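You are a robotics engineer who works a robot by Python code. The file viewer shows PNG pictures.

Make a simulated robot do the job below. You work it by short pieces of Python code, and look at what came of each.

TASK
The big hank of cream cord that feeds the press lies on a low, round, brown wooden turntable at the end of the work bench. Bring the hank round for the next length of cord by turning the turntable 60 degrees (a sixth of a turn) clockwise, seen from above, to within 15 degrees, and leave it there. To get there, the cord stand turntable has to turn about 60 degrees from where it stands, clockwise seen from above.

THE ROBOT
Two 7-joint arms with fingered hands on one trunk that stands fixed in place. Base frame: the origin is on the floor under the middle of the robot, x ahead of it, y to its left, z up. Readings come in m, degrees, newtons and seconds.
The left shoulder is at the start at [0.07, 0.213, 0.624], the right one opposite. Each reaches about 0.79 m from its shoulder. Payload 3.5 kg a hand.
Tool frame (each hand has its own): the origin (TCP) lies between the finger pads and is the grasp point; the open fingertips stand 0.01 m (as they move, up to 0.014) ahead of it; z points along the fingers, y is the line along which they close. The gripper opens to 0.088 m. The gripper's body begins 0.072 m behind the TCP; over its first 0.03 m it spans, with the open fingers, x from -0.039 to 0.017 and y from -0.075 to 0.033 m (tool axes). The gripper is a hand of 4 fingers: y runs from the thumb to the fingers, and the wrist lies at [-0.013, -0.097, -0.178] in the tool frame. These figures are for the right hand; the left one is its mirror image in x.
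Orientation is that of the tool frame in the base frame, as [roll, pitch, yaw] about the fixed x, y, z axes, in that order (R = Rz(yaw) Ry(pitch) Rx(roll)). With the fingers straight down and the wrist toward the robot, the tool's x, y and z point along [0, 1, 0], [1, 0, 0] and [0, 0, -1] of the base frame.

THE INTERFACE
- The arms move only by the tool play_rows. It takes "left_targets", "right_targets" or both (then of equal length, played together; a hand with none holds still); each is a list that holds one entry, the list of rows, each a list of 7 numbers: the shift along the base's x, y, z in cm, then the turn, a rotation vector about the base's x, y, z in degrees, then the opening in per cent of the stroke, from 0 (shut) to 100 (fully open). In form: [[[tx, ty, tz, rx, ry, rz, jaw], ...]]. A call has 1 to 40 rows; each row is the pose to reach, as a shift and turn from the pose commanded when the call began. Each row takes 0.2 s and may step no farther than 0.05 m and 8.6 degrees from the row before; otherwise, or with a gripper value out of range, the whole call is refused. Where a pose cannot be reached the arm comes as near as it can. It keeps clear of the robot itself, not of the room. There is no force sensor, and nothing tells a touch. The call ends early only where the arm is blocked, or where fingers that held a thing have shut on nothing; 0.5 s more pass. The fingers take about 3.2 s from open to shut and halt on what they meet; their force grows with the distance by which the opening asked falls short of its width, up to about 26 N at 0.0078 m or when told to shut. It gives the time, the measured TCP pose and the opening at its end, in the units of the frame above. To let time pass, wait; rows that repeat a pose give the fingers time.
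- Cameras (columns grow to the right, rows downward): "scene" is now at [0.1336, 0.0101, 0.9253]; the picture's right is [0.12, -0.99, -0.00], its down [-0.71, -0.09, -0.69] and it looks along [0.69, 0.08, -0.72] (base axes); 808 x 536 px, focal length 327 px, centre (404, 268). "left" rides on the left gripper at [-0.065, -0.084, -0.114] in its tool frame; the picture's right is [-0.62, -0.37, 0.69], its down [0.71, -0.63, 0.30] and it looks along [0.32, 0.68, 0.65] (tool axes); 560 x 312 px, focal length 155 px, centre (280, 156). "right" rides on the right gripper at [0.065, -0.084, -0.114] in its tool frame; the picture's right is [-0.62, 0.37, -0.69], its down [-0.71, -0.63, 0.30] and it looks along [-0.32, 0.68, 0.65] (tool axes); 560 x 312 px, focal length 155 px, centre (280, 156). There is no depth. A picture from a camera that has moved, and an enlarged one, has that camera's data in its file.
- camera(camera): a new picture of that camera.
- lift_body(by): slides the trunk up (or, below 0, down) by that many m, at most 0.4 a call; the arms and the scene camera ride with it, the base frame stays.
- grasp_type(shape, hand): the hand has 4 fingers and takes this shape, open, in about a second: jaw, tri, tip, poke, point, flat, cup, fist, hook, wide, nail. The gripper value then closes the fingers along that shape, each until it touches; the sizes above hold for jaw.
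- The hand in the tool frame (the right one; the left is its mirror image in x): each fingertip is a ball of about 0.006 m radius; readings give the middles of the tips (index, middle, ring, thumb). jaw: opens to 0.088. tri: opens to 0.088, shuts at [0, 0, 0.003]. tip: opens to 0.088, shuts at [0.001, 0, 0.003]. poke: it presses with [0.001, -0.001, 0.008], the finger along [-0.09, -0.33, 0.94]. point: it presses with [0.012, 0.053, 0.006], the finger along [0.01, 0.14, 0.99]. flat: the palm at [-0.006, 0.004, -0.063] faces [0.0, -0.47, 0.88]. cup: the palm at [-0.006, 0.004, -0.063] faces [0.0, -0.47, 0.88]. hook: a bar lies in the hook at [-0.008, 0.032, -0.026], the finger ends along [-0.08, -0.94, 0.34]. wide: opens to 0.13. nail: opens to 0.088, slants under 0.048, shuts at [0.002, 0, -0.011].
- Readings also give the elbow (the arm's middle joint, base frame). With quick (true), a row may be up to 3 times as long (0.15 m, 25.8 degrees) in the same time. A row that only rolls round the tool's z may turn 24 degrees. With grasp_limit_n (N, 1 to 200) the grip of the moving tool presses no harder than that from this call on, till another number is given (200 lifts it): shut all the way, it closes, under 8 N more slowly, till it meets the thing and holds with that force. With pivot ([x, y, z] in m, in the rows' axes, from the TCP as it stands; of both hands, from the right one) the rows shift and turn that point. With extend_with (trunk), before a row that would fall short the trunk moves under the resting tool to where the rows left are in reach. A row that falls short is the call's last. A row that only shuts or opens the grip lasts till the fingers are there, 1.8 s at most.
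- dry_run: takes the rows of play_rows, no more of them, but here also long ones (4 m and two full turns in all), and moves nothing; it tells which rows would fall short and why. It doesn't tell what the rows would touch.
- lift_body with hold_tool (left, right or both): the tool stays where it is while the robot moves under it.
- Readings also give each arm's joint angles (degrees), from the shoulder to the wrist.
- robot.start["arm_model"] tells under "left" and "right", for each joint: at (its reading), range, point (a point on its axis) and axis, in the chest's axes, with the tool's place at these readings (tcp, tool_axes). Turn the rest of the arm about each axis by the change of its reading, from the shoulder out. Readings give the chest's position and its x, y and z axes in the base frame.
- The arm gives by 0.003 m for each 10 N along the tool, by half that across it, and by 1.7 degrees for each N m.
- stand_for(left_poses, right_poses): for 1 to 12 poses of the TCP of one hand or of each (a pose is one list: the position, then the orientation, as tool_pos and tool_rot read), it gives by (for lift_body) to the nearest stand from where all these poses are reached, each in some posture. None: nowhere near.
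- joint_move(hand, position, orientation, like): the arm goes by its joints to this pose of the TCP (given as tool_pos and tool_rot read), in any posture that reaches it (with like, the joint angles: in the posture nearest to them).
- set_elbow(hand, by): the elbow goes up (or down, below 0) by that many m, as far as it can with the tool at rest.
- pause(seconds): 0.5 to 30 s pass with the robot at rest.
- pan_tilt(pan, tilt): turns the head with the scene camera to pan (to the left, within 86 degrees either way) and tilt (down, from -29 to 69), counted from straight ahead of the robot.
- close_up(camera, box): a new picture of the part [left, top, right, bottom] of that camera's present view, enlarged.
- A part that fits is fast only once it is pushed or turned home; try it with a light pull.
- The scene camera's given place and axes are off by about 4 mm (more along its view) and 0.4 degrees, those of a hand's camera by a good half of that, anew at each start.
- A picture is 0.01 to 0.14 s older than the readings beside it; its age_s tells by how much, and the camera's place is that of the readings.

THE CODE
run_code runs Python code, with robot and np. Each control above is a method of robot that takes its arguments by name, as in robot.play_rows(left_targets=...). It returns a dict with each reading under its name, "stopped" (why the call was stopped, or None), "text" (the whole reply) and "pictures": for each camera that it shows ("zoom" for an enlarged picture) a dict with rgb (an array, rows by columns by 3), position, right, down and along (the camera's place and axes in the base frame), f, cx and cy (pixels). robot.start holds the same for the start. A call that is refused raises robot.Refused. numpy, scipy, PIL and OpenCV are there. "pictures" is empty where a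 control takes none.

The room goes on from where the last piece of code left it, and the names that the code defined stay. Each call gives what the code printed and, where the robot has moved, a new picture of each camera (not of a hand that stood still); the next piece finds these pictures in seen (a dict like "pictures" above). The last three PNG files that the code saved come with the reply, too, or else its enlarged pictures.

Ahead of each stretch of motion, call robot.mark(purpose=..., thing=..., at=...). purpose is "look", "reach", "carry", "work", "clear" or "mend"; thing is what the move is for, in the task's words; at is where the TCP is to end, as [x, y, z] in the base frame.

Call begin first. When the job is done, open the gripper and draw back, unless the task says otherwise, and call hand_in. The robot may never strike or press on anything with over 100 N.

Request:
begin()

```text
The code runs in /workdir/runs/start0.
time: 0.0
left_tool_pos: [0.5126, 0.2298, 0.4969]
left_tool_rot: [-179.9, 0.0, 90.0]
left_width: 0.0877
left_shape: jaw
left_fingertips: [[-0.0049, 0.0491, 0.0024], [0.0088, 0.0502, 0.0026], [0.0236, 0.0498, 0.0], [0.0002, -0.0496, 0.0014]]
left_joint angles: [158.3, 6.9, -0.8, 118.9, 2.9, -2.1, -6.4]
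left_elbow: [0.206, 0.2492, 0.8847]
right_tool_pos: [0.5125, -0.1608, 0.4572]
right_tool_rot: [180.0, 0.0, 89.9]
right_width: 0.0878
right_shape: jaw
right_fingertips: [[0.0043, 0.0494, 0.002], [-0.0089, 0.0501, 0.003], [-0.023, 0.0503, -0.0006], [-0.0005, -0.0504, 0.0016]]
right_joint angles: [151.0, 1.6, 11.0, 119.4, 10.8, 5.0, 4.0]
right_elbow: [0.2395, -0.2163, 0.8697]
trunk travel left (down, up): [-0.187, 0.653]
chest position: [0.0013, 0.0004, 0.6225]
chest axes: [[1.0, 0.0, -0.0029], [0.0, 1.0, -0.0003], [0.0029, 0.0003, 1.0]]
head pan, tilt: [7.0, 45.8]
at 0 s; pictures: scene, right, left
```

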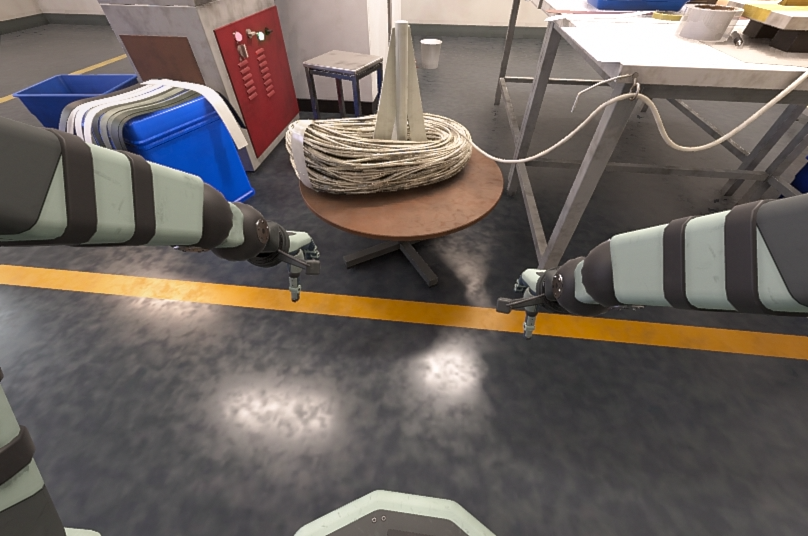

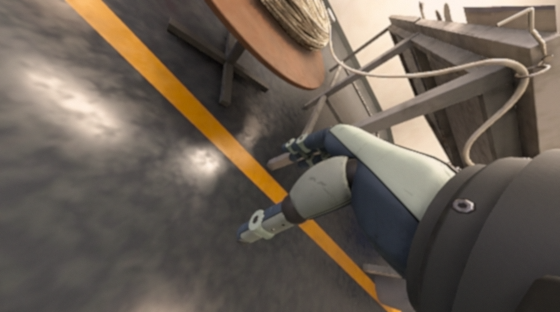

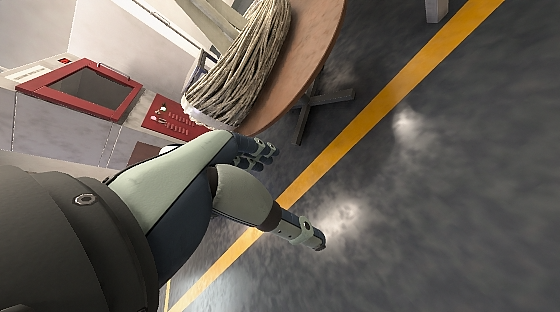

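```python
from PIL import Image
print(robot.start.keys())
for k,p in robot.start['pictures'].items():
    print(k,{a:b for a,b in p.items() if a!='rgb'})
print(robot.start['arm_model'])
S0=robot.start['pictures']
z=robot.close_up(camera='scene',box=[270,0,540,300])
Z0=z['pictures']['zoom']
print({a:b for a,b in Z0.items() if a!='rgb'},Z0['rgb'].shape)
Image.fromarray(Z0['rgb']).save('z0.png')
z=robot.close_up(camera='right',box=[150,0,400,140])
ZR0=z['pictures']['zoom']
Image.fromarray(ZR0['rgb']).save('zr0.png')
z=robot.close_up(camera='left',box=[160,0,400,160])
ZL0=z['pictures']['zoom']
Image.fromarray(ZL0['rgb']).save('zl0.png')
for Z in (ZR0,ZL0): print({a:b for a,b in Z.items() if a!='rgb'},Z['rgb'].shape)
```

```text
dict_keys(['stopped', 'text', 'time', 'left_tool_pos', 'left_tool_rot', 'left_width', 'left_shape', 'left_fingertips', 'left_joint angles', 'left_elbow', 'right_tool_pos', 'right_tool_rot', 'right_width', 'right_shape', 'right_fingertips', 'right_joint angles', 'right_elbow', 'trunk travel left (down, up)', 'chest position', 'chest axes', 'head pan, tilt', 'pictures', 'arm_model'])
scene {'position': array([0.1336, 0.0101, 0.9253]), 'right': array([ 1.214e-01, -9.926e-01, -1.000e-04]), 'down': array([-0.7141, -0.0873, -0.6946]), 'along': array([ 0.6895,  0.0844, -0.7194]), 'f': 327.4, 'cx': 404.0, 'cy': 268.0, 'age_s': 0.087}
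right {'position': array([ 0.4295, -0.0957,  0.57  ]), 'right': array([ 0.3698, -0.6186,  0.6932]), 'down': array([-0.6297, -0.7155, -0.3026]), 'along': array([ 0.6831, -0.3247, -0.6541]), 'f': 155.2, 'cx': 280.0, 'cy': 156.0, 'age_s': 0.087}
left {'position': array([0.4297, 0.165 , 0.6103]), 'right': array([-0.3702, -0.62  , -0.6919]), 'down': array([-0.6296,  0.7149, -0.3039]), 'along': array([ 0.683 ,  0.3231, -0.655 ]), 'f': 155.2, 'cx': 280.0, 'cy': 156.0, 'age_s': 0.085}
{'left': {'at': [158.3, 6.87, -0.76, 118.93, 2.91, -2.07, -6.38], 'range': [[-66.0, 170.0], [-23.0, 147.0], [-147.0, 147.0], [2.0, 144.0], [-84.0, 84.0], [-115.0, 115.0], [-172.0, 172.0]], 'point': [[0.0682, 0.1452, 0.0004], [0.0682, 0.2127, 0.0004], [0.1005, 0.2233, 0.0822], [0.2026, 0.2483, 0.2623], [0.3661, 0.2413, 0.1101], [0.4119, 0.2416, 0.0541], [0.4452, 0.2416, 0.0103]], 'axis': [[0.0, -1.0, -0.0003], [-0.9302, -0.0001, 0.367], [-0.3644, -0.1193, -0.9236], [-0.0562, 0.9928, -0.1061], [0.7685, 0.1108, 0.6301], [0.0884, -0.9938, 0.0669], [-0.6055, -0.0003, 0.7958]], 'slides': [False, False, False, False, False, False, False], 'tcp': [0.5096, 0.2291, -0.1233], 'tool_axes': [[-0.0001, 1.0, 0.0003], [1.0, 0.0001, 0.0047], [0.0047, 0.0003, -1.0]]}, 'right': {'at': [151.03, 1.58, 11.04, 119.42, 10.76, 4.97, 4.04], 'range': [[-66.0, 170.0], [-23.0, 147.0], [-147.0, 147.0], [2.0, 144.0], [-84.0, 84.0], [-115.0, 115.0], [-172.0, 172.0]], 'point': [[0.0682, -0.1456, 0.0003], [0.0682, -0.2131, 0.0003], [0.1109, -0.2155, 0.0778], [0.2353, -0.2157, 0.2452], [0.3737, -0.1737, 0.0749], [0.4124, -0.1741, 0.0138], [0.4457, -0.1741, -0.03]], 'axis': [[0.0, -1.0, -0.0003], [0.8762, 0.0001, -0.4819], [0.4817, -0.0278, 0.8759], [-0.1548, 0.9811, 0.1162], [-0.8433, -0.0699, -0.5329], [0.056, -0.9975, 0.0423], [0.6056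, 0.0003, -0.7958]], 'slides': [False, False, False, False, False, False, False], 'tcp': [0.5101, -0.1614, -0.1636], 'tool_axes': [[0.0, 1.0, 0.0003], [1.0, 0.0, 0.0047], [0.0047, 0.0003, -1.0]]}}
{'position': array([0.1336, 0.0101, 0.9253]), 'right': array([ 1.214e-01, -9.926e-01, -1.000e-04]), 'down': array([-0.7141, -0.0873, -0.6946]), 'along': array([ 0.6895,  0.0844, -0.7194]), 'f': 584.9, 'cx': 402.2, 'cy': 478.8, 'age_s': 0.087} (536, 808, 3)
{'position': array([ 0.4295, -0.0957,  0.57  ]), 'right': array([ 0.3698, -0.6186,  0.6932]), 'down': array([-0.6297, -0.7155, -0.3026]), 'along': array([ 0.6831, -0.3247, -0.6541]), 'f': 345.9, 'cx': 291.1, 'cy': 347.7, 'age_s': 0.087} (312, 560, 3)
{'position': array([0.4297, 0.165 , 0.6103]), 'right': array([-0.3702, -0.62  , -0.6919]), 'down': array([-0.6296,  0.7149, -0.3039]), 'along': array([ 0.683 ,  0.3231, -0.655 ]), 'f': 302.7, 'cx': 280.0, 'cy': 304.2, 'age_s': 0.085} (312, 560, 3)
at 0 s; pictures: z0.png, zr0.png, zl0.png
```

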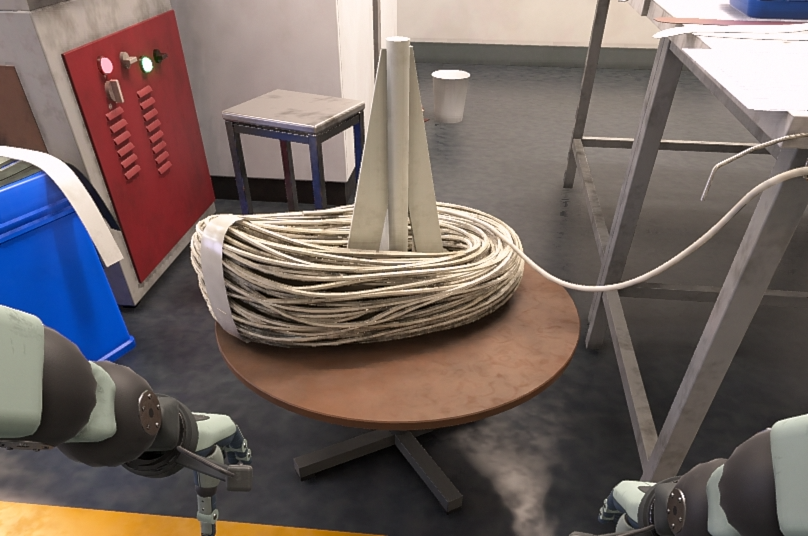

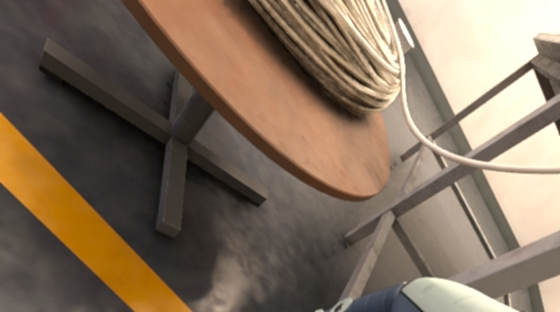

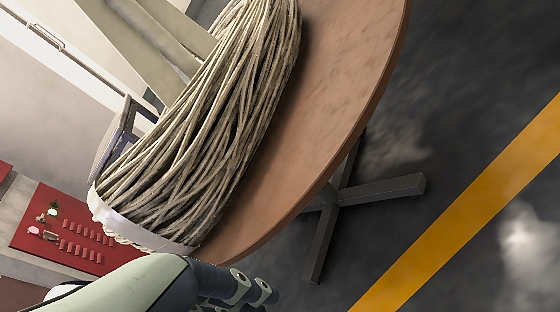

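```python
def zoom(cam,box,name=None):
    z=robot.close_up(camera=cam,box=box)['pictures']['zoom']
    if name: Image.fromarray(z['rgb']).save(name)
    return z
ZA=zoom('scene',[280,105,520,265],'za.png')
ZR=zoom('right',[190,0,350,95])
ZL=zoom('left',[200,0,380,145])
Image.fromarray(ZR['rgb']).resize((1120,624),Image.LANCZOS).save('zr.png')
Image.fromarray(ZL['rgb']).resize((1120,624),Image.LANCZOS).save('zl.png')
for Z in (ZA,ZR,ZL): print({a:b for a,b in Z.items() if a!='rgb'},Z['rgb'].shape)
```

```text
{'position': array([0.1336, 0.0101, 0.9253]), 'right': array([ 1.214e-01, -9.926e-01, -1.000e-04]), 'down': array([-0.7141, -0.0873, -0.6946]), 'along': array([ 0.6895,  0.0844, -0.7194]), 'f': 1096.6, 'cx': 417.4, 'cy': 546.0, 'age_s': 0.087} (536, 808, 3)
{'position': array([ 0.4295, -0.0957,  0.57  ]), 'right': array([ 0.3698, -0.6186,  0.6932]), 'down': array([-0.6297, -0.7155, -0.3026]), 'along': array([ 0.6831, -0.3247, -0.6541]), 'f': 509.8, 'cx': 312.8, 'cy': 512.3, 'age_s': 0.087} (312, 560, 3)
{'position': array([0.4297, 0.165 , 0.6103]), 'right': array([-0.3702, -0.62  , -0.6919]), 'down': array([-0.6296,  0.7149, -0.3039]), 'along': array([ 0.683 ,  0.3231, -0.655 ]), 'f': 334.0, 'cx': 258.5, 'cy': 335.7, 'age_s': 0.085} (312, 560, 3)
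at 0 s; pictures: za.png, zr.png, zl.png
```

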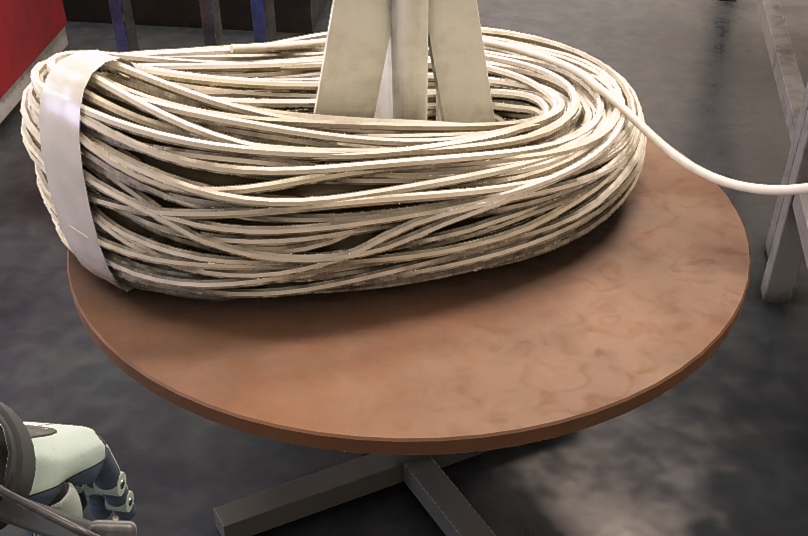

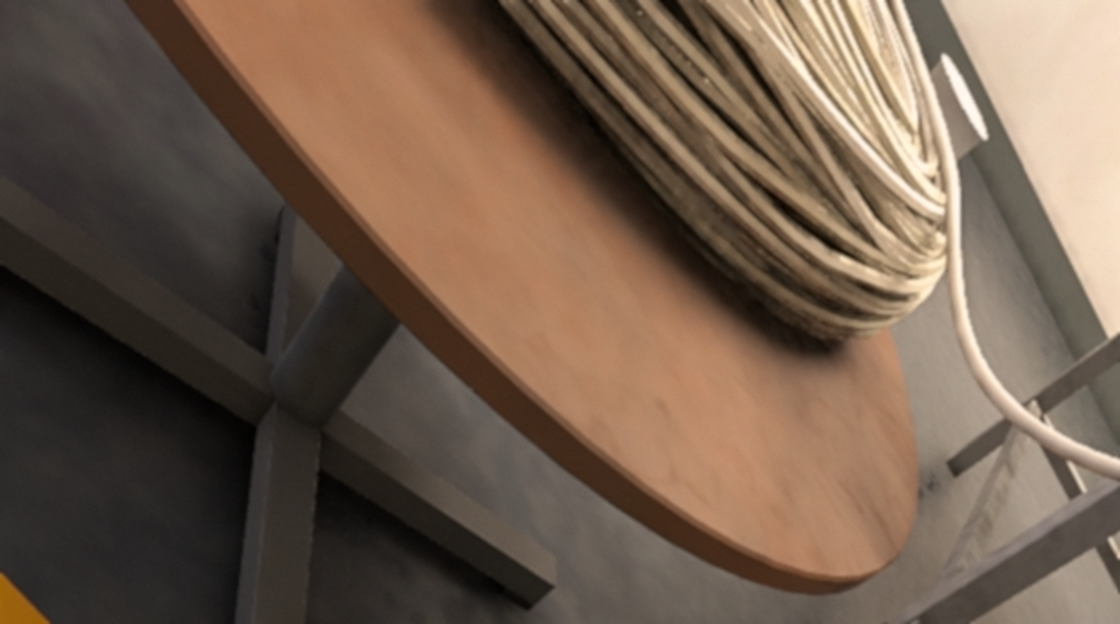

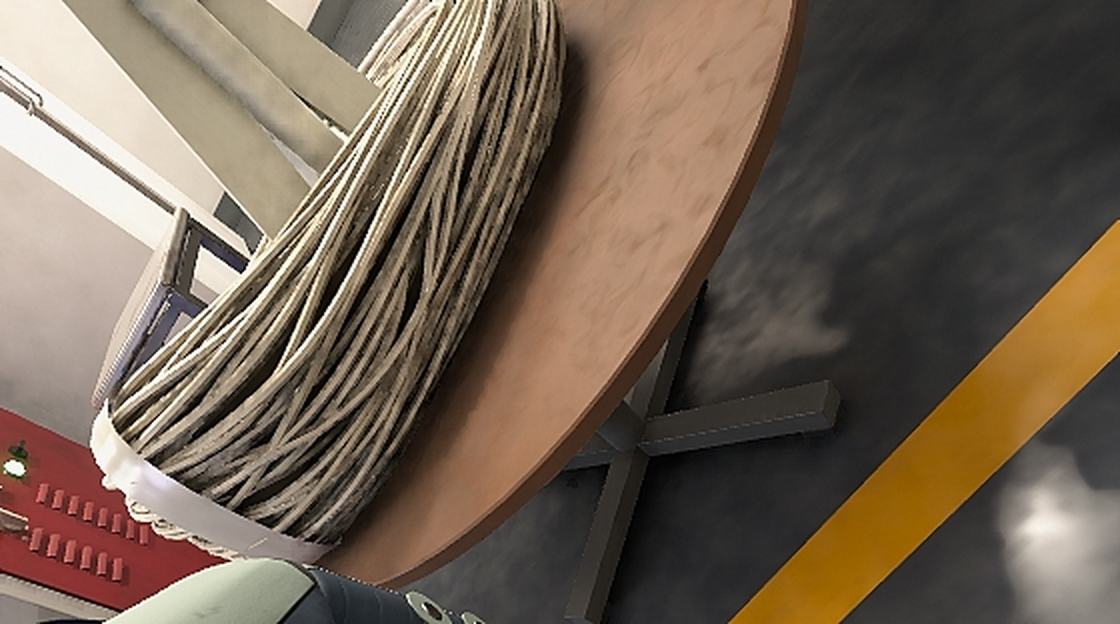

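```python
from scipy.optimize import least_squares
from scipy.spatial.transform import Rotation as Rot
import cv2
def ray(P,u,v):
    d=P['along']+P['right']*(u-P['cx'])/P['f']+P['down']*(v-P['cy'])/P['f']
    return d/np.linalg.norm(d)
def onz(P,u,v,z):
    d=ray(P,u,v); return P['position']+d*(z-P['position'][2])/d[2]
def proj(P,X):
    X=np.atleast_2d(X)-P['position']
    w=X@P['along']
    return np.c_[P['cx']+P['f']*(X@P['right'])/w,P['cy']+P['f']*(X@P['down'])/w]
def tri(obs):
    A=np.zeros((3,3));b=np.zeros(3)
    for P,u,v in obs:
        d=ray(P,u,v);M=np.eye(3)-np.outer(d,d);A+=M;b+=M@P['position']
    X=np.linalg.solve(A,b)
    return X,[np.round(proj(P,X)[0]-[u,v],1) for P,u,v in obs]
top=[(ZA,[(68,268),(82,315),(130,368),(200,404),(300,432),(400,441),(500,434),(600,409),(680,371),(730,322),(749,265),(735,208),(690,170)]),
(ZR,[(x/2,y/2) for x,y in [(175,0),(290,143),(400,268),(500,367),(600,455),(700,528),(780,567),(840,580),(900,550),(917,470),(895,350)]]),
(ZL,[(x/2,y/2) for x,y in [(797,0),(780,80),(735,190),(680,287),(600,398),(520,487),(440,553)]])]
bot=[(ZA,[(200,417),(300,446),(400,455),(500,448),(600,423),(680,383)]),
(ZR,[(x/2,y/2) for x,y in [(125,0),(290,205),(400,322),(500,414),(600,493),(700,556),(780,589)]]),
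(ZL,[(x/2,y/2) for x,y in [(790,100),(710,275),(620,403),(560,472),(470,548)]])]
def res(p):
    r=[]
    for S,z in ((top,p[2]),(bot,p[4])):
        for P,pts in S:
            for u,v in pts:
                X=onz(P,u,v,z); r.append(np.hypot(X[0]-p[0],X[1]-p[1])-p[3])
    return np.array(r)
f=least_squares(res,[0.95,0.1,0.4,0.28,0.38],loss='soft_l1',f_scale=0.003)
print(f.x,np.round(res(f.x)*1000,1))
C=f.x[:2];ZT=f.x[2];RAD=f.x[3];ZB=f.x[4]
# foot end
print(onz(Z0,455,512,0),onz(ZR0,168,237,0),onz(ZL0,425,185,0))
def overlay(P,name,s=1):
    im=cv2.resize(P['rgb'].copy(),None,fx=s,fy=s,interpolation=cv2.INTER_CUBIC)
    for z,c in ((ZT,(0,255,0)),(ZB,(0,255,255))):
        a=np.radians(np.arange(0,360,3))
        X=np.c_[C[0]+RAD*np.cos(a),C[1]+RAD*np.sin(a),np.full(len(a),z)]
        for u,v in proj(P,X): cv2.circle(im,(int(round(u*s)),int(round(v*s))),1,c,-1)
    for u,v in proj(P,np.array([[C[0],C[1],z] for z in np.arange(0,1,0.05)])): cv2.circle(im,(int(u*s),int(v*s)),2,(255,0,0),-1)
    Image.fromarray(im).save(name)
overlay(Z0,'a.png',1.5);overlay(ZR,'b.png',2);overlay(ZL,'c.png',2)
```

```text
[1.10692196 0.13622097 0.36785237 0.3281867  0.35449702] [  2.    2.7   3.9   1.9   1.7   1.4   0.8   0.2   1.7   0.7  -0.8  -0.4
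 -13.8  -4.6  -3.4  -1.2  -0.5   1.    3.    3.    3.4   1.8  -0.3  -2.7
  -4.9  -2.9  -1.9  -2.   -2.6  -1.9  -2.    3.    3.2   2.6   2.2   2.1
   2.6  -4.6  -1.2   0.3   0.5   0.7   1.4   2.8  -3.3  -1.8  -2.4  -1.7
  -3.9]
[ 0.9382918  -0.00228773  0.        ] [ 0.96338702 -0.00747689  0.        ] [ 0.9603174  -0.01484036  0.        ]
at 0 s; pictures: a.png, b.png, c.png
```

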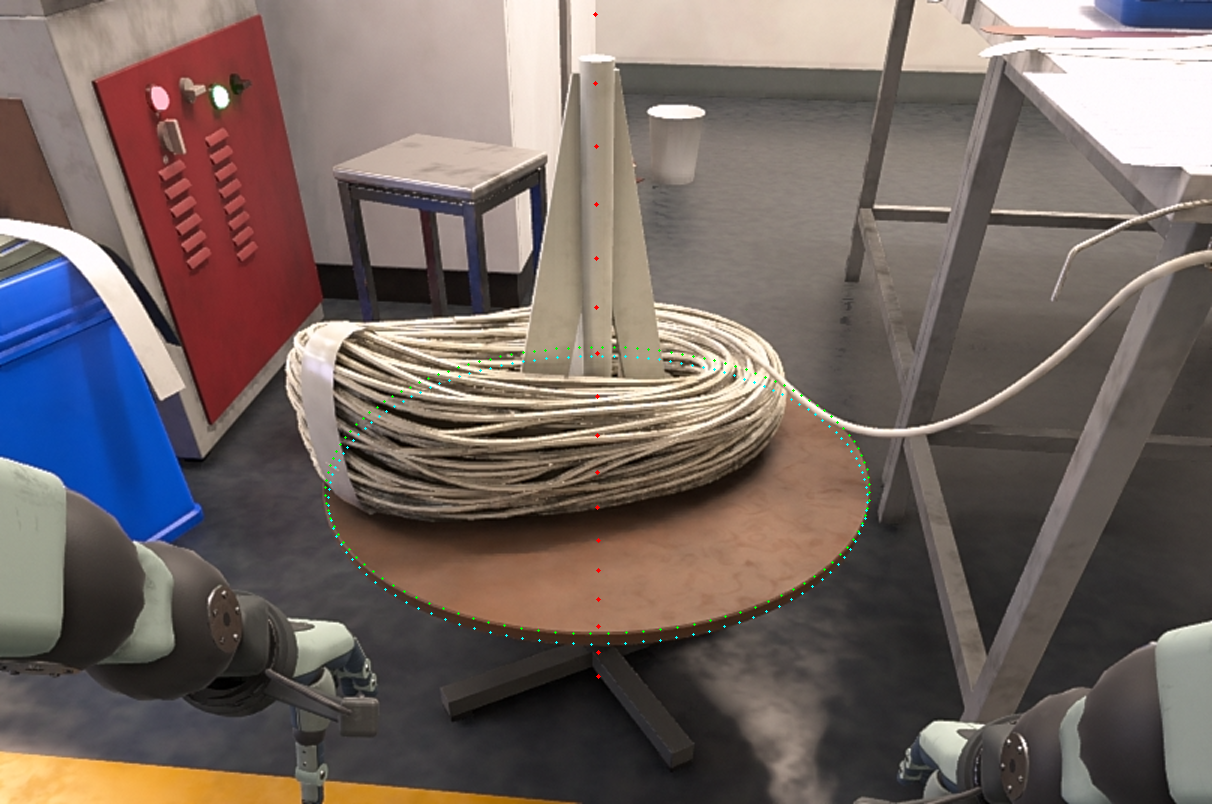

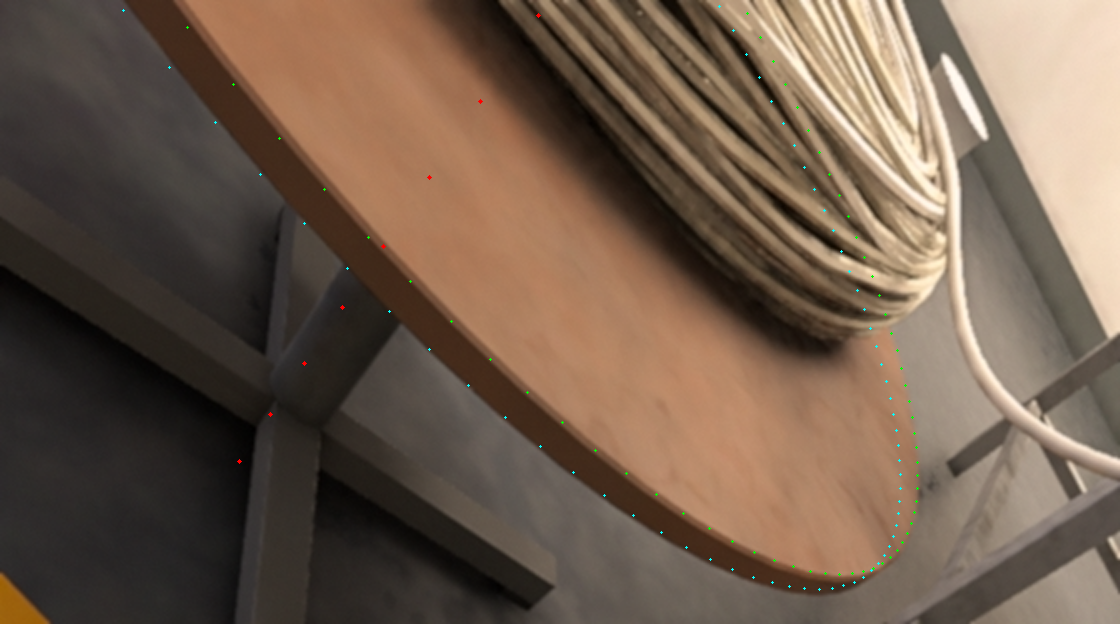

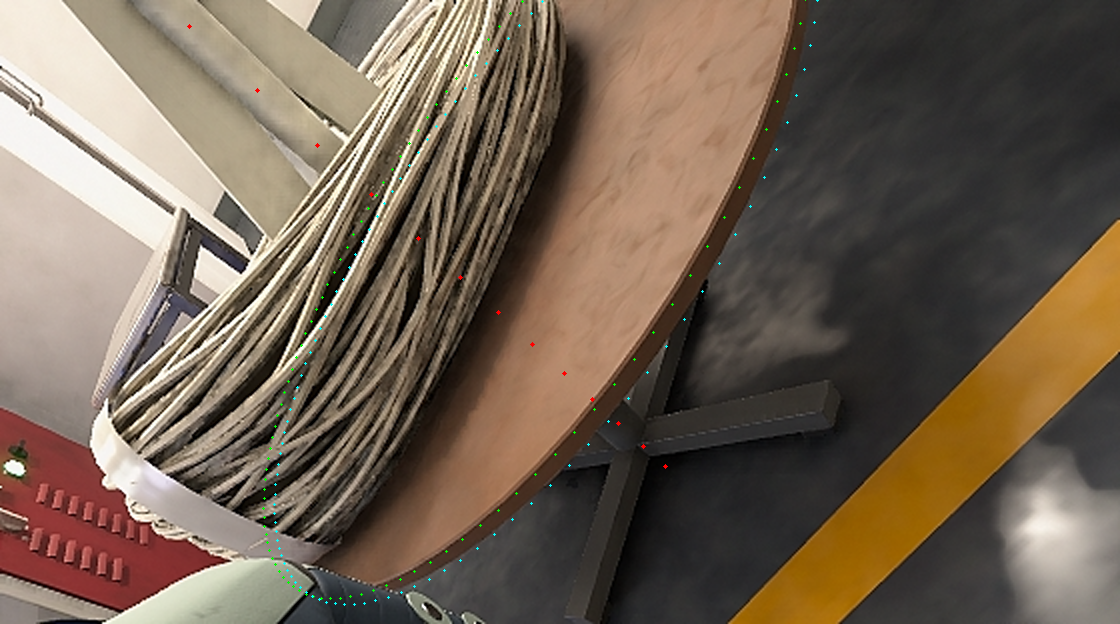

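```python
FA=zoom('scene',[330,215,465,305],'fa.png')
FR=zoom('right',[155,5,285,115])
FL=zoom('left',[270,55,370,155])
Image.fromarray(FR['rgb']).resize((1120,624),Image.LANCZOS).save('fr.png')
Image.fromarray(FL['rgb']).resize((1120,624),Image.LANCZOS).save('fl.png')
for n in ('fa','fr','fl'):
    im=np.array(Image.open(n+'.png')).astype(float)/255
    Image.fromarray((np.clip(im*2,0,1)**0.9*255).astype(np.uint8)).save(n+'.png')
```

```text
at 0 s; pictures: fa.png, fr.png, fl.png
```

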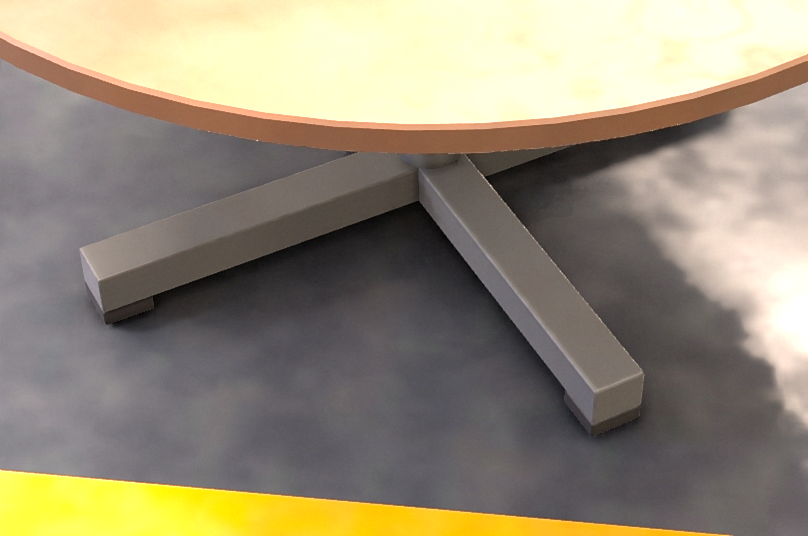

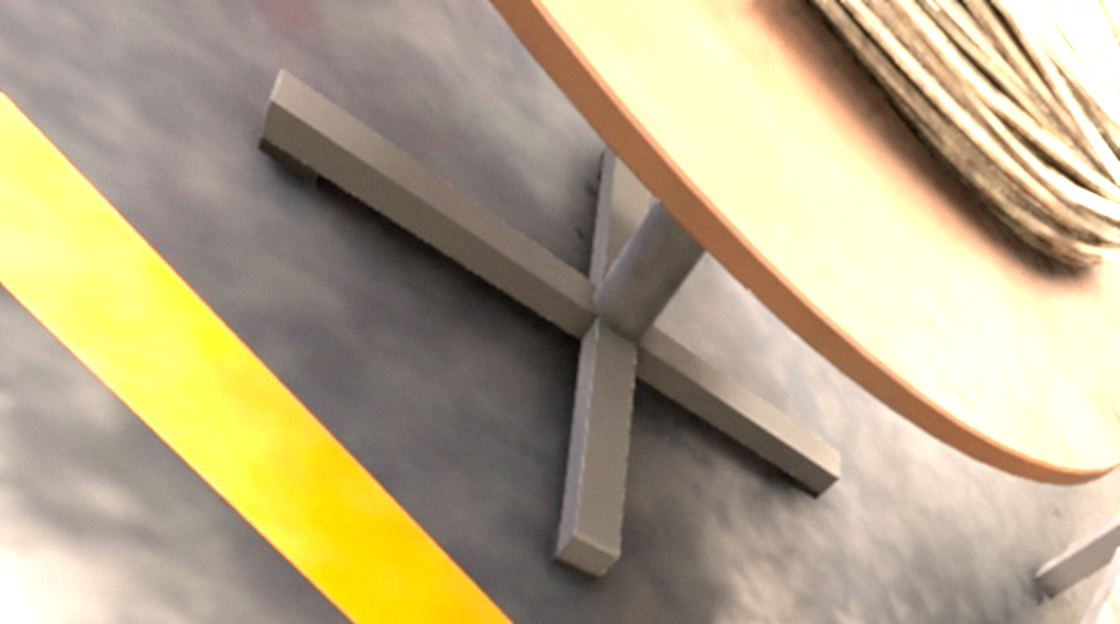

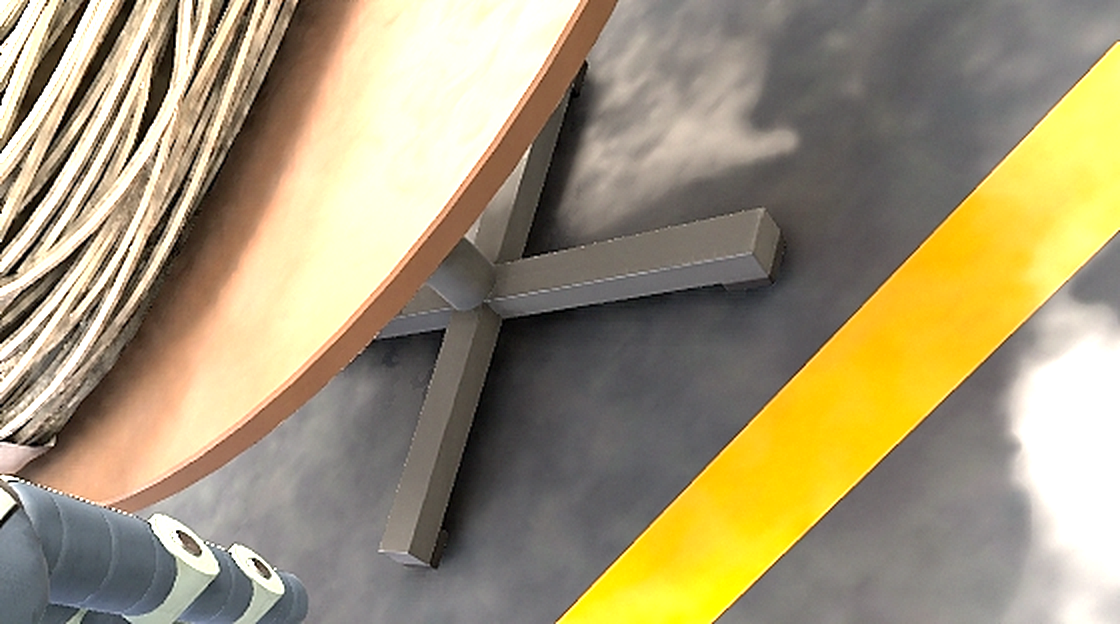

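```python
h=lambda L:[(x/2,y/2) for x,y in L]
camid={id(P):i for i,L in enumerate([(ZA,FA,Z0,S0['scene']),(ZR,FR,ZR0,S0['right']),(ZL,FL,ZL0,S0['left'])]) for P in L}
pts=[[(FA,595,392),(FR,574/2,536/2),(FL,752/2,254/2)],
[(FA,643,372),(FR,620/2,557/2),(FL,764/2,207/2)],
[(FA,593,425),(FR,556/2,557/2),(FL,770/2,277/2)],
[(FA,100,281),(FR,271/2,101/2),(FL,408/2,554/2)],
[(FA,80,248),(FR,282/2,69/2),(FL,379/2,550/2)],
[(FA,419,168),(FR,597/2,318/2),(FL,489/2,301/2)]]
for o in pts: print(tri(o))
# yellow line edges
def yel(P):
    im=P['rgb'].astype(float); m=((im[...,0]-im[...,2])>70)&(im[...,1]>0.55*im[...,0])&(im[...,2]<0.5*im[...,0])
    cs,_=cv2.findContours(m.astype(np.uint8),cv2.RETR_LIST,cv2.CHAIN_APPROX_NONE)
    out=[]
    for c in cs:
        if len(c)<150: continue
        for u,v in c[::12,0]:
            if 3<u<im.shape[1]-4 and 3<v<im.shape[0]-4:
                X=onz(P,u+.5,v+.5,0)
                if 0.55<X[0]<0.95 and abs(X[1])<0.8: out.append((u+.5,v+.5,X[0],X[1]))
    return np.array(out)
Y={k:yel(S0[k]) for k in S0}
for k in Y:
    print(k,np.round(Y[k][::4,2:],3).tolist())
```

```text
(array([0.92146595, 0.01163061, 0.05616252]), [array([ 4.9, -8.1]), array([-3. ,  0.7]), array([0.3, 1. ])])
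(array([ 0.94042168, -0.01671432,  0.05785232]), [array([ 6. , -8.9]), array([-3.5,  0.5]), array([0.4, 1. ])])
(array([0.91969392, 0.01131974, 0.02839773]), [array([ 4.6, -8.4]), array([-3. ,  0.9]), array([0.3, 1. ])])
(array([0.98254259, 0.32988025, 0.05131167]), [array([ 6.1, -7.9]), array([-3.4,  0.8]), array([-0.3,  1.4])])
(array([1.00740266, 0.34757026, 0.05492074]), [array([ 7.9, -8.2]), array([-3.5,  0.4]), array([-0.4,  1.9])])
(array([1.09613417, 0.1390954 , 0.0644195 ]), [array([ 7., -4.]), array([-2.8, -0.3]), array([-0.8,  0.7])])
scene [[0.859, -0.37], [0.774, -0.43], [0.777, -0.581], [0.777, -0.728], [0.864, -0.717], [0.862, -0.56], [0.863, -0.401], [0.766, 0.64], [0.766, 0.465], [0.77, 0.295], [0.769, 0.127], [0.773, -0.035], [0.776, -0.195], [0.832, -0.319], [0.855, -0.192], [0.857, -0.025], [0.858, 0.148], [0.855, 0.324], [0.823, 0.474], [0.855, 0.643]]
right [[0.852, -0.73], [0.782, 0.379], [0.78, 0.231], [0.782, 0.042], [0.789, -0.192], [0.802, -0.5], [0.876, -0.258], [0.875, 0.016], [0.874, 0.234], [0.873, 0.408]]
left [[0.871, -0.383], [0.871, -0.21], [0.868, -0.007], [0.868, 0.268], [0.863, 0.609], [0.779, 0.39], [0.777, 0.113], [0.783, -0.109], [0.78, -0.266]]
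at 0 s; pictures: none, as the robot has not moved
```

```python
def corr(P,e):
    R=Rot.from_rotvec(np.radians(e[3:6])).as_matrix()
    M=np.c_[P['right'],P['down'],P['along']]
    M2=M@R
    Q=dict(P);Q['position']=P['position']+M@e[:3]/1000;Q['right'],Q['down'],Q['along']=M2.T
    return Q
YE=[]
for i,k in enumerate(['scene','right','left']):
    for u,v,x,y in Y[k]:
        if abs(y)>0.6: continue
        for j,x0 in enumerate([[0.772,0.858],[0.785,0.875],[0.779,0.868]][i]):
            if abs(x+0.01*y-x0)<0.008: YE.append((i,S0[k],u,v,j))
# upper edge of the side face (below the chamfer) and lower edge
top2=[(FA,[(0,38),(130,90),(260,118),(420,130),(500,127),(660,106),(800,63)]),(ZA,[(67,265),(749,262)]),
(FR,h([(528,0),(600,91),(700,212),(800,316),(900,403),(1000,460),(1070,474)])),(ZR,h([(918,475)])),
(FL,h([(588,0),(540,82),(480,174),(400,277),(300,378),(200,459)])),(ZL,h([(795,10)]))]
bot2=[(FA,[(0,59),(130,111),(260,140),(420,153),(500,150),(660,128),(800,85)]),
(FR,h([(492,0),(600,139),(700,246),(800,340),(900,421),(1000,473),(1070,485)])),
(FL,h([(617,0),(560,101),(480,213),(400,308),(300,400),(200,474)])),(ZL,h([(808,10)]))]
sig=[np.array([3,3,5,.3,.3,.3]),np.array([2,2,3,.2,.2,.2]),np.array([2,2,3,.2,.2,.2])]
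def circ_res(Q,u,v,c,z,R):
    a=np.radians(np.arange(60,300,0.25))
    uv=proj(Q,np.c_[c[0]+R*np.cos(a),c[1]+R*np.sin(a),np.full(len(a),z)])
    d=uv-[u,v];i=np.clip(np.argmin((d**2).sum(1)),1,len(a)-2);t=uv[i+1]-uv[i-1];t/=np.linalg.norm(t)
    return (d[i,0]*t[1]-d[i,1]*t[0])/Q['f']
def res2(p):
    E=p[:18].reshape(3,6);d=p[18:23];L=p[23:26];X=p[26:].reshape(-1,3)
    r=[E[i]/sig[i] for i in range(3)]
    for o,x in zip(pts,X):
        for P,u,v in o: r.append((proj(corr(P,E[camid[id(P)]]),x)[0]-[u,v])/P['f']/0.0012)
    zs=X[[0,1,3,4,5],2]; r.append((zs-zs.mean())/0.001)
    for i,P,u,v,j in YE:
        x=onz(corr(P,E[i]),u,v,0); r.append([(x[0]-L[j]-L[2]*x[1])/0.006])
    for S,z in ((top2,d[2]),(bot2,d[4])):
        for P,pp in S:
            Q=corr(P,E[camid[id(P)]])
            r.append([circ_res(Q,u,v,d[:2],z,d[3])/0.0015 for u,v in pp])
    return np.concatenate(r)
p0=np.r_[np.zeros(18),f.x,0.777,0.865,-0.01,np.concatenate([tri(o)[0] for o in pts])]
g=least_squares(res2,p0,loss='soft_l1',x_scale='jac')
cov=np.linalg.inv(g.jac.T@g.jac)
print(np.round(g.x[:18].reshape(3,6),2));print(g.x[18:26],np.sqrt(np.diag(cov))[18:23]);print(g.x[26:].reshape(-1,3));print(np.round(res2(g.x)[-46:],1))
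E=g.x[:18].reshape(3,6)
C=g.x[18:20];ZT=g.x[20]+0.002;RAD=g.x[21];ZB=g.x[22]-0.002
```

```text
[[ 1.38 -5.03  1.26  0.05  0.24  0.03]
 [-0.92  0.54 -1.24 -0.39  0.06 -0.12]
 [ 0.09  0.18  0.35 -0.14 -0.02 -0.1 ]]
[ 1.15214298  0.13670262  0.34706116  0.34293954  0.33459177  0.77945168
  0.86762137 -0.00771498] [0.00892907 0.00294521 0.00409309 0.00374732 0.00417159]
[[ 0.93417955  0.00883153  0.04314847]
 [ 0.95549062 -0.02057519  0.04316242]
 [ 0.93224932  0.00851719  0.01491541]
 [ 0.99157934  0.33076867  0.0427676 ]
 [ 1.01995869  0.35039749  0.0432492 ]
 [ 1.12103024  0.14002333  0.04368412]]
[ 0.1 -0.2 -0.1 -0.3 -0.4 -0.6 -0.2 -0.1  0.4 -0.5 -2.7 -2.1  2.1  4.9
  7.3  4.2 -1.8  1.6 -1.5 -1.1  0.5  1.6  0.3  1.  -1.1  0.7  0.4  0.3
  0.4  0.2  0.5  0.8 -2.8  0.3 -0.2 -0.2  1.7 -0.3 -2.1 -0.2  1.2  0.4
  0.1 -2.8 -2.6  1.3]
at 0 s; pictures: none, as the robot has not moved
```

```python
AM=robot.start['arm_model']['left']
def fk(q,chest):
    T=np.eye(4);P=[]
    for a0,p,ax,qq in zip(AM['at'],AM['point'],AM['axis'],q):
        p=np.array(p);ax=np.array(ax)/np.linalg.norm(ax)
        P.append(T[:3,:3]@p+T[:3,3])
        R=Rot.from_rotvec(ax*np.radians(qq-a0)).as_matrix();M=np.eye(4);M[:3,:3]=R;M[:3,3]=p-R@p;T=T@M
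    A=np.array(robot.start['chest axes']).T
    return chest+A@(T[:3,:3]@np.array(AM['tcp'])+T[:3,3]),A@T[:3,:3]@np.array(AM['tool_axes']).T,[chest+A@p for p in P]
R0=np.array([[0,1,0],[1,0,0],[0,0,-1.]]).T
def ori(phi,yaw): return Rot.from_euler('z',yaw,degrees=True).as_matrix()@Rot.from_euler('y',-(90-phi),degrees=True).as_matrix()@R0
def rim(a,r,z): return np.array([C[0]+r*np.cos(np.radians(a)),C[1]+r*np.sin(np.radians(a)),z])
rng=np.array(AM['range'])
def ik(p,R,chest,q0=None):
    q0=np.array(AM['at']) if q0 is None else q0
    def r(q):
        x,M,_=fk(q,chest);return np.r_[(x-p)*1000,Rot.from_matrix(M@R.T).as_rotvec()*1000,(q-q0)*0.002]
    s=least_squares(r,np.clip(q0,rng[:,0]+1.1,rng[:,1]-1.1),bounds=(rng[:,0]+1,rng[:,1]-1));return s.x,np.linalg.norm(s.fun[:3])
ch=np.array(robot.start['chest position'])+[0,0,-0.185]
C=np.array([1.147,0.136]);RAD=0.34
for phi in (10,20,30):
  for a in (146,151,156,161,176,191,196,201,206):
    out=[]
    for yaw in (a-180,-4,-4-(a-176)*0.4):
        q,e=ik(rim(a,RAD-0.015,0.342),ori(phi,yaw),ch);out.append((round(e,1),round(q[3])))
    print(phi,a,out)
def pose(p,R): return list(map(float,p))+list(map(float,Rot.from_matrix(R).as_euler('xyz',degrees=True)))
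for w in (0,15,20,25,30):
    print(w,robot.stand_for(left_poses=[pose(rim(a,RAD-0.015,0.342),ori(20,-4)) for a in (176-w,176,176+w)])['text'])
```

```text
10 146 [(np.float64(115.3), 11), (np.float64(58.3), 11), (np.float64(50.6), 11)]
10 151 [(np.float64(82.8), 11), (np.float64(40.1), 11), (np.float64(34.0), 11)]
10 156 [(np.float64(54.1), 11), (np.float64(24.4), 11), (np.float64(19.9), 11)]
10 161 [(np.float64(30.1), 11), (np.float64(11.7), 11), (np.float64(8.7), 11)]
10 176 [(np.float64(0.0), 28), (np.float64(0.0), 28), (np.float64(0.0), 28)]
10 191 [(np.float64(19.8), 11), (np.float64(8.8), 11), (np.float64(8.9), 11)]
10 196 [(np.float64(41.1), 11), (np.float64(20.6), 11), (np.float64(20.3), 11)]
10 201 [(np.float64(67.5), 11), (np.float64(35.5), 11), (np.float64(34.6), 11)]
10 206 [(np.float64(98.2), 11), (np.float64(53.1), 11), (np.float64(51.5), 11)]
20 146 [(np.float64(104.1), 11), (np.float64(43.4), 11), (np.float64(35.2), 11)]
20 151 [(np.float64(70.4), 11), (np.float64(24.8), 11), (np.float64(18.3), 11)]
20 156 [(np.float64(40.6), 11), (np.float64(8.8), 11), (np.float64(4.0), 11)]
20 161 [(np.float64(15.5), 11), (np.float64(0.0), 24), (np.float64(0.0), 29)]
20 176 [(np.float64(0.0), 43), (np.float64(0.0), 43), (np.float64(0.0), 43)]
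20 191 [(np.float64(4.8), 11), (np.float64(0.0), 29), (np.float64(0.0), 29)]
20 196 [(np.float64(27.2), 11), (np.float64(4.8), 11), (np.float64(4.4), 11)]
20 201 [(np.float64(54.8), 11), (np.float64(20.1), 11), (np.float64(18.9), 11)]
20 206 [(np.float64(86.7), 11), (np.float64(38.1), 11), (np.float64(36.2), 11)]
30 146 [(np.float64(97.6), 11), (np.float64(35.5), 11), (np.float64(27.1), 11)]
30 151 [(np.float64(63.4), 11), (np.float64(16.6), 11), (np.float64(9.9), 11)]
30 156 [(np.float64(33.1), 11), (np.float64(0.3), 11), (np.float64(0.0), 25)]
30 161 [(np.float64(7.5), 11), (np.float64(0.0), 34), (np.float64(0.0), 38)]
30 176 [(np.float64(0.0), 49), (np.float64(0.0), 49), (np.float64(0.0), 49)]
30 191 [(np.float64(0.0), 18), (np.float64(0.0), 38), (np.float64(0.0), 38)]
30 196 [(np.float64(19.4), 11), (np.float64(0.0), 23), (np.float64(0.0), 25)]
30 201 [(np.float64(47.6), 11), (np.float64(11.8), 11), (np.float64(10.6), 11)]
30 206 [(np.float64(80.0), 11), (np.float64(30.0), 11), (np.float64(28.1), 11)]
0 by: None
15 by: None
20 by: None
25 by: None
30 by: None
at 0 s; pictures: scene
```

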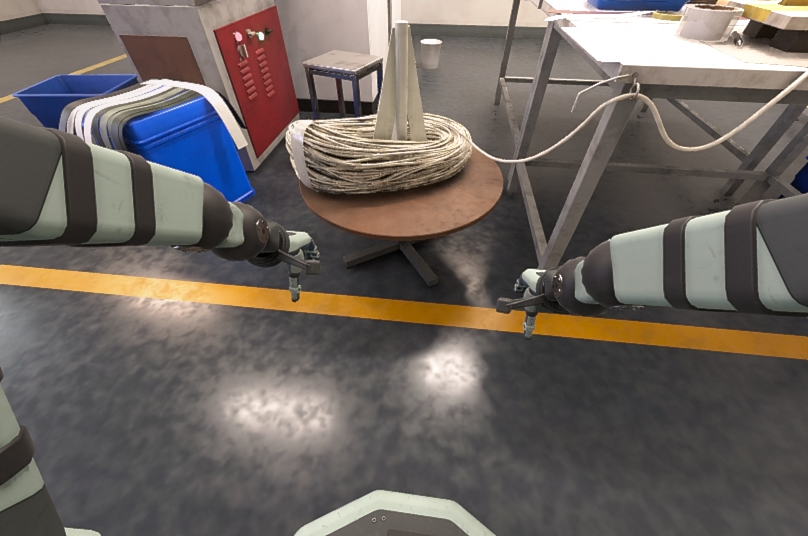

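```python
for phi in (0,20,35,50):
    for x in (0.70,0.75,0.78,0.80,0.82,0.84):
        r=robot.stand_for(left_poses=[pose([x,0.16,0.345],ori(phi,-4))])
        print(phi,x,r['text'])
print(pose([0.8,0.16,0.345],ori(20,-4)))
def row(p,R,jaw,p0,R0_): return list(map(float,np.r_[(np.array(p)-p0)*100,Rot.from_matrix(R@R0_.T).as_rotvec(degrees=True),jaw]))
p0=np.array(robot.start['left_tool_pos'])
for x,z in ((0.82,0.345),(0.82,0.53),(0.835,0.53),(0.85,0.53)):
    print(robot.dry_run(left_targets=[[row([x,0.16,z],ori(25,-4),50,p0,R0)]])['text'])
```

```text
0 0.7 by: -0.1
0 0.75 by: None
0 0.78 by: None
0 0.8 by: None
0 0.82 by: None
0 0.84 by: None
20 0.7 by: -0.1
20 0.75 by: -0.1
20 0.78 by: -0.1
20 0.8 by: None
20 0.82 by: None
20 0.84 by: None
35 0.7 by: -0.1
35 0.75 by: -0.1
35 0.78 by: -0.1
35 0.8 by: -0.1
35 0.82 by: None
35 0.84 by: None
50 0.7 by: -0.1
50 0.75 by: -0.1
50 0.78 by: -0.1
50 0.8 by: -0.1
50 0.82 by: None
50 0.84 by: None
[0.8, 0.16, 0.345, 110.0, 0.0, 86.0]
left hand would fall short: row 1 (row 1: the arm is stretched; short by 0.023 m and 4.0 degrees; the last pose is in reach with the trunk moved by -0.1 m; with extend_with the robot looks for a place from which the rows are in reach)
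left fingertips at the last pose, as now bent (base frame): [[0.841, 0.153, 0.389], [0.844, 0.167, 0.39], [0.842, 0.181, 0.391], [0.799, 0.161, 0.3]]
every row is in reach
left fingertips at the last pose, as now bent (base frame): [[0.841, 0.153, 0.574], [0.844, 0.167, 0.575], [0.842, 0.181, 0.576], [0.799, 0.161, 0.485]]
every row is in reach
left fingertips at the last pose, as now bent (base frame): [[0.856, 0.153, 0.574], [0.859, 0.167, 0.575], [0.857, 0.181, 0.576], [0.814, 0.161, 0.485]]
every row is in reach
left fingertips at the last pose, as now bent (base frame): [[0.871, 0.153, 0.574], [0.874, 0.167, 0.575], [0.872, 0.181, 0.576], [0.829, 0.161, 0.485]]
at 0 s; pictures: scene
```

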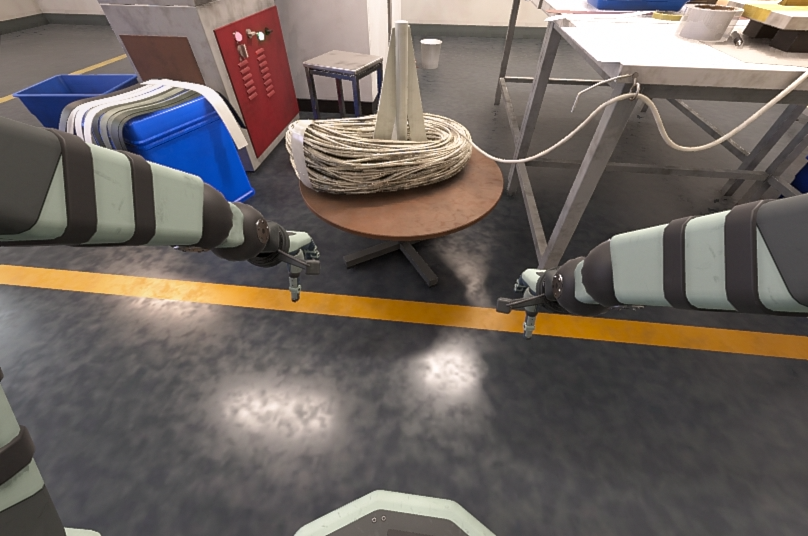

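```python
FIN0=zoom('scene',[330,10,480,160])
robot.mark(purpose='reach',thing='turntable',at=[0.513,0.23,0.317])
r=robot.lift_body(by=-0.18);print(r['text']);last=r
S1={k:robot.camera(camera=k)['pictures'][k] for k in ('scene','right','left')}
for i,k in enumerate(('scene','right','left')):
    overlay(corr(S1[k],E[i]),k+'1.png',2)
```

```text
time: 2.8
left_tool_pos: [0.512, 0.2288, 0.3183]
left_tool_rot: [-179.9, 0.0, 90.0]
left_width: 0.0877
left_shape: jaw
left_fingertips: [[-0.0049, 0.0491, 0.0024], [0.0088, 0.0502, 0.0026], [0.0236, 0.0498, 0.0], [0.0002, -0.0496, 0.0014]]
left_joint angles: [158.3, 6.8, -0.8, 118.7, 2.9, -2.3, -6.4]
left_elbow: [0.2057, 0.2458, 0.7057]
right_tool_pos: [0.5118, -0.1612, 0.2771]
right_tool_rot: [180.0, 0.0, 89.9]
right_width: 0.0879
right_shape: jaw
right_fingertips: [[0.0043, 0.0494, 0.002], [-0.0089, 0.0501, 0.003], [-0.023, 0.0503, -0.0006], [-0.0005, -0.0504, 0.0016]]
right_joint angles: [151.1, 1.6, 11.0, 119.4, 10.8, 4.8, 4.0]
right_elbow: [0.2377, -0.215, 0.6874]
trunk travel left (down, up): [-0.007, 0.833]
chest position: [0.002, 0.0003, 0.4439]
chest axes: [[1.0, 0.0, -0.0029], [0.0, 1.0, -0.0003], [0.0029, 0.0003, 1.0]]
head pan, tilt: [7.0, 45.8]
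at 3 s; pictures: scene, right, left, scene1.png, right1.png, left1.png
```

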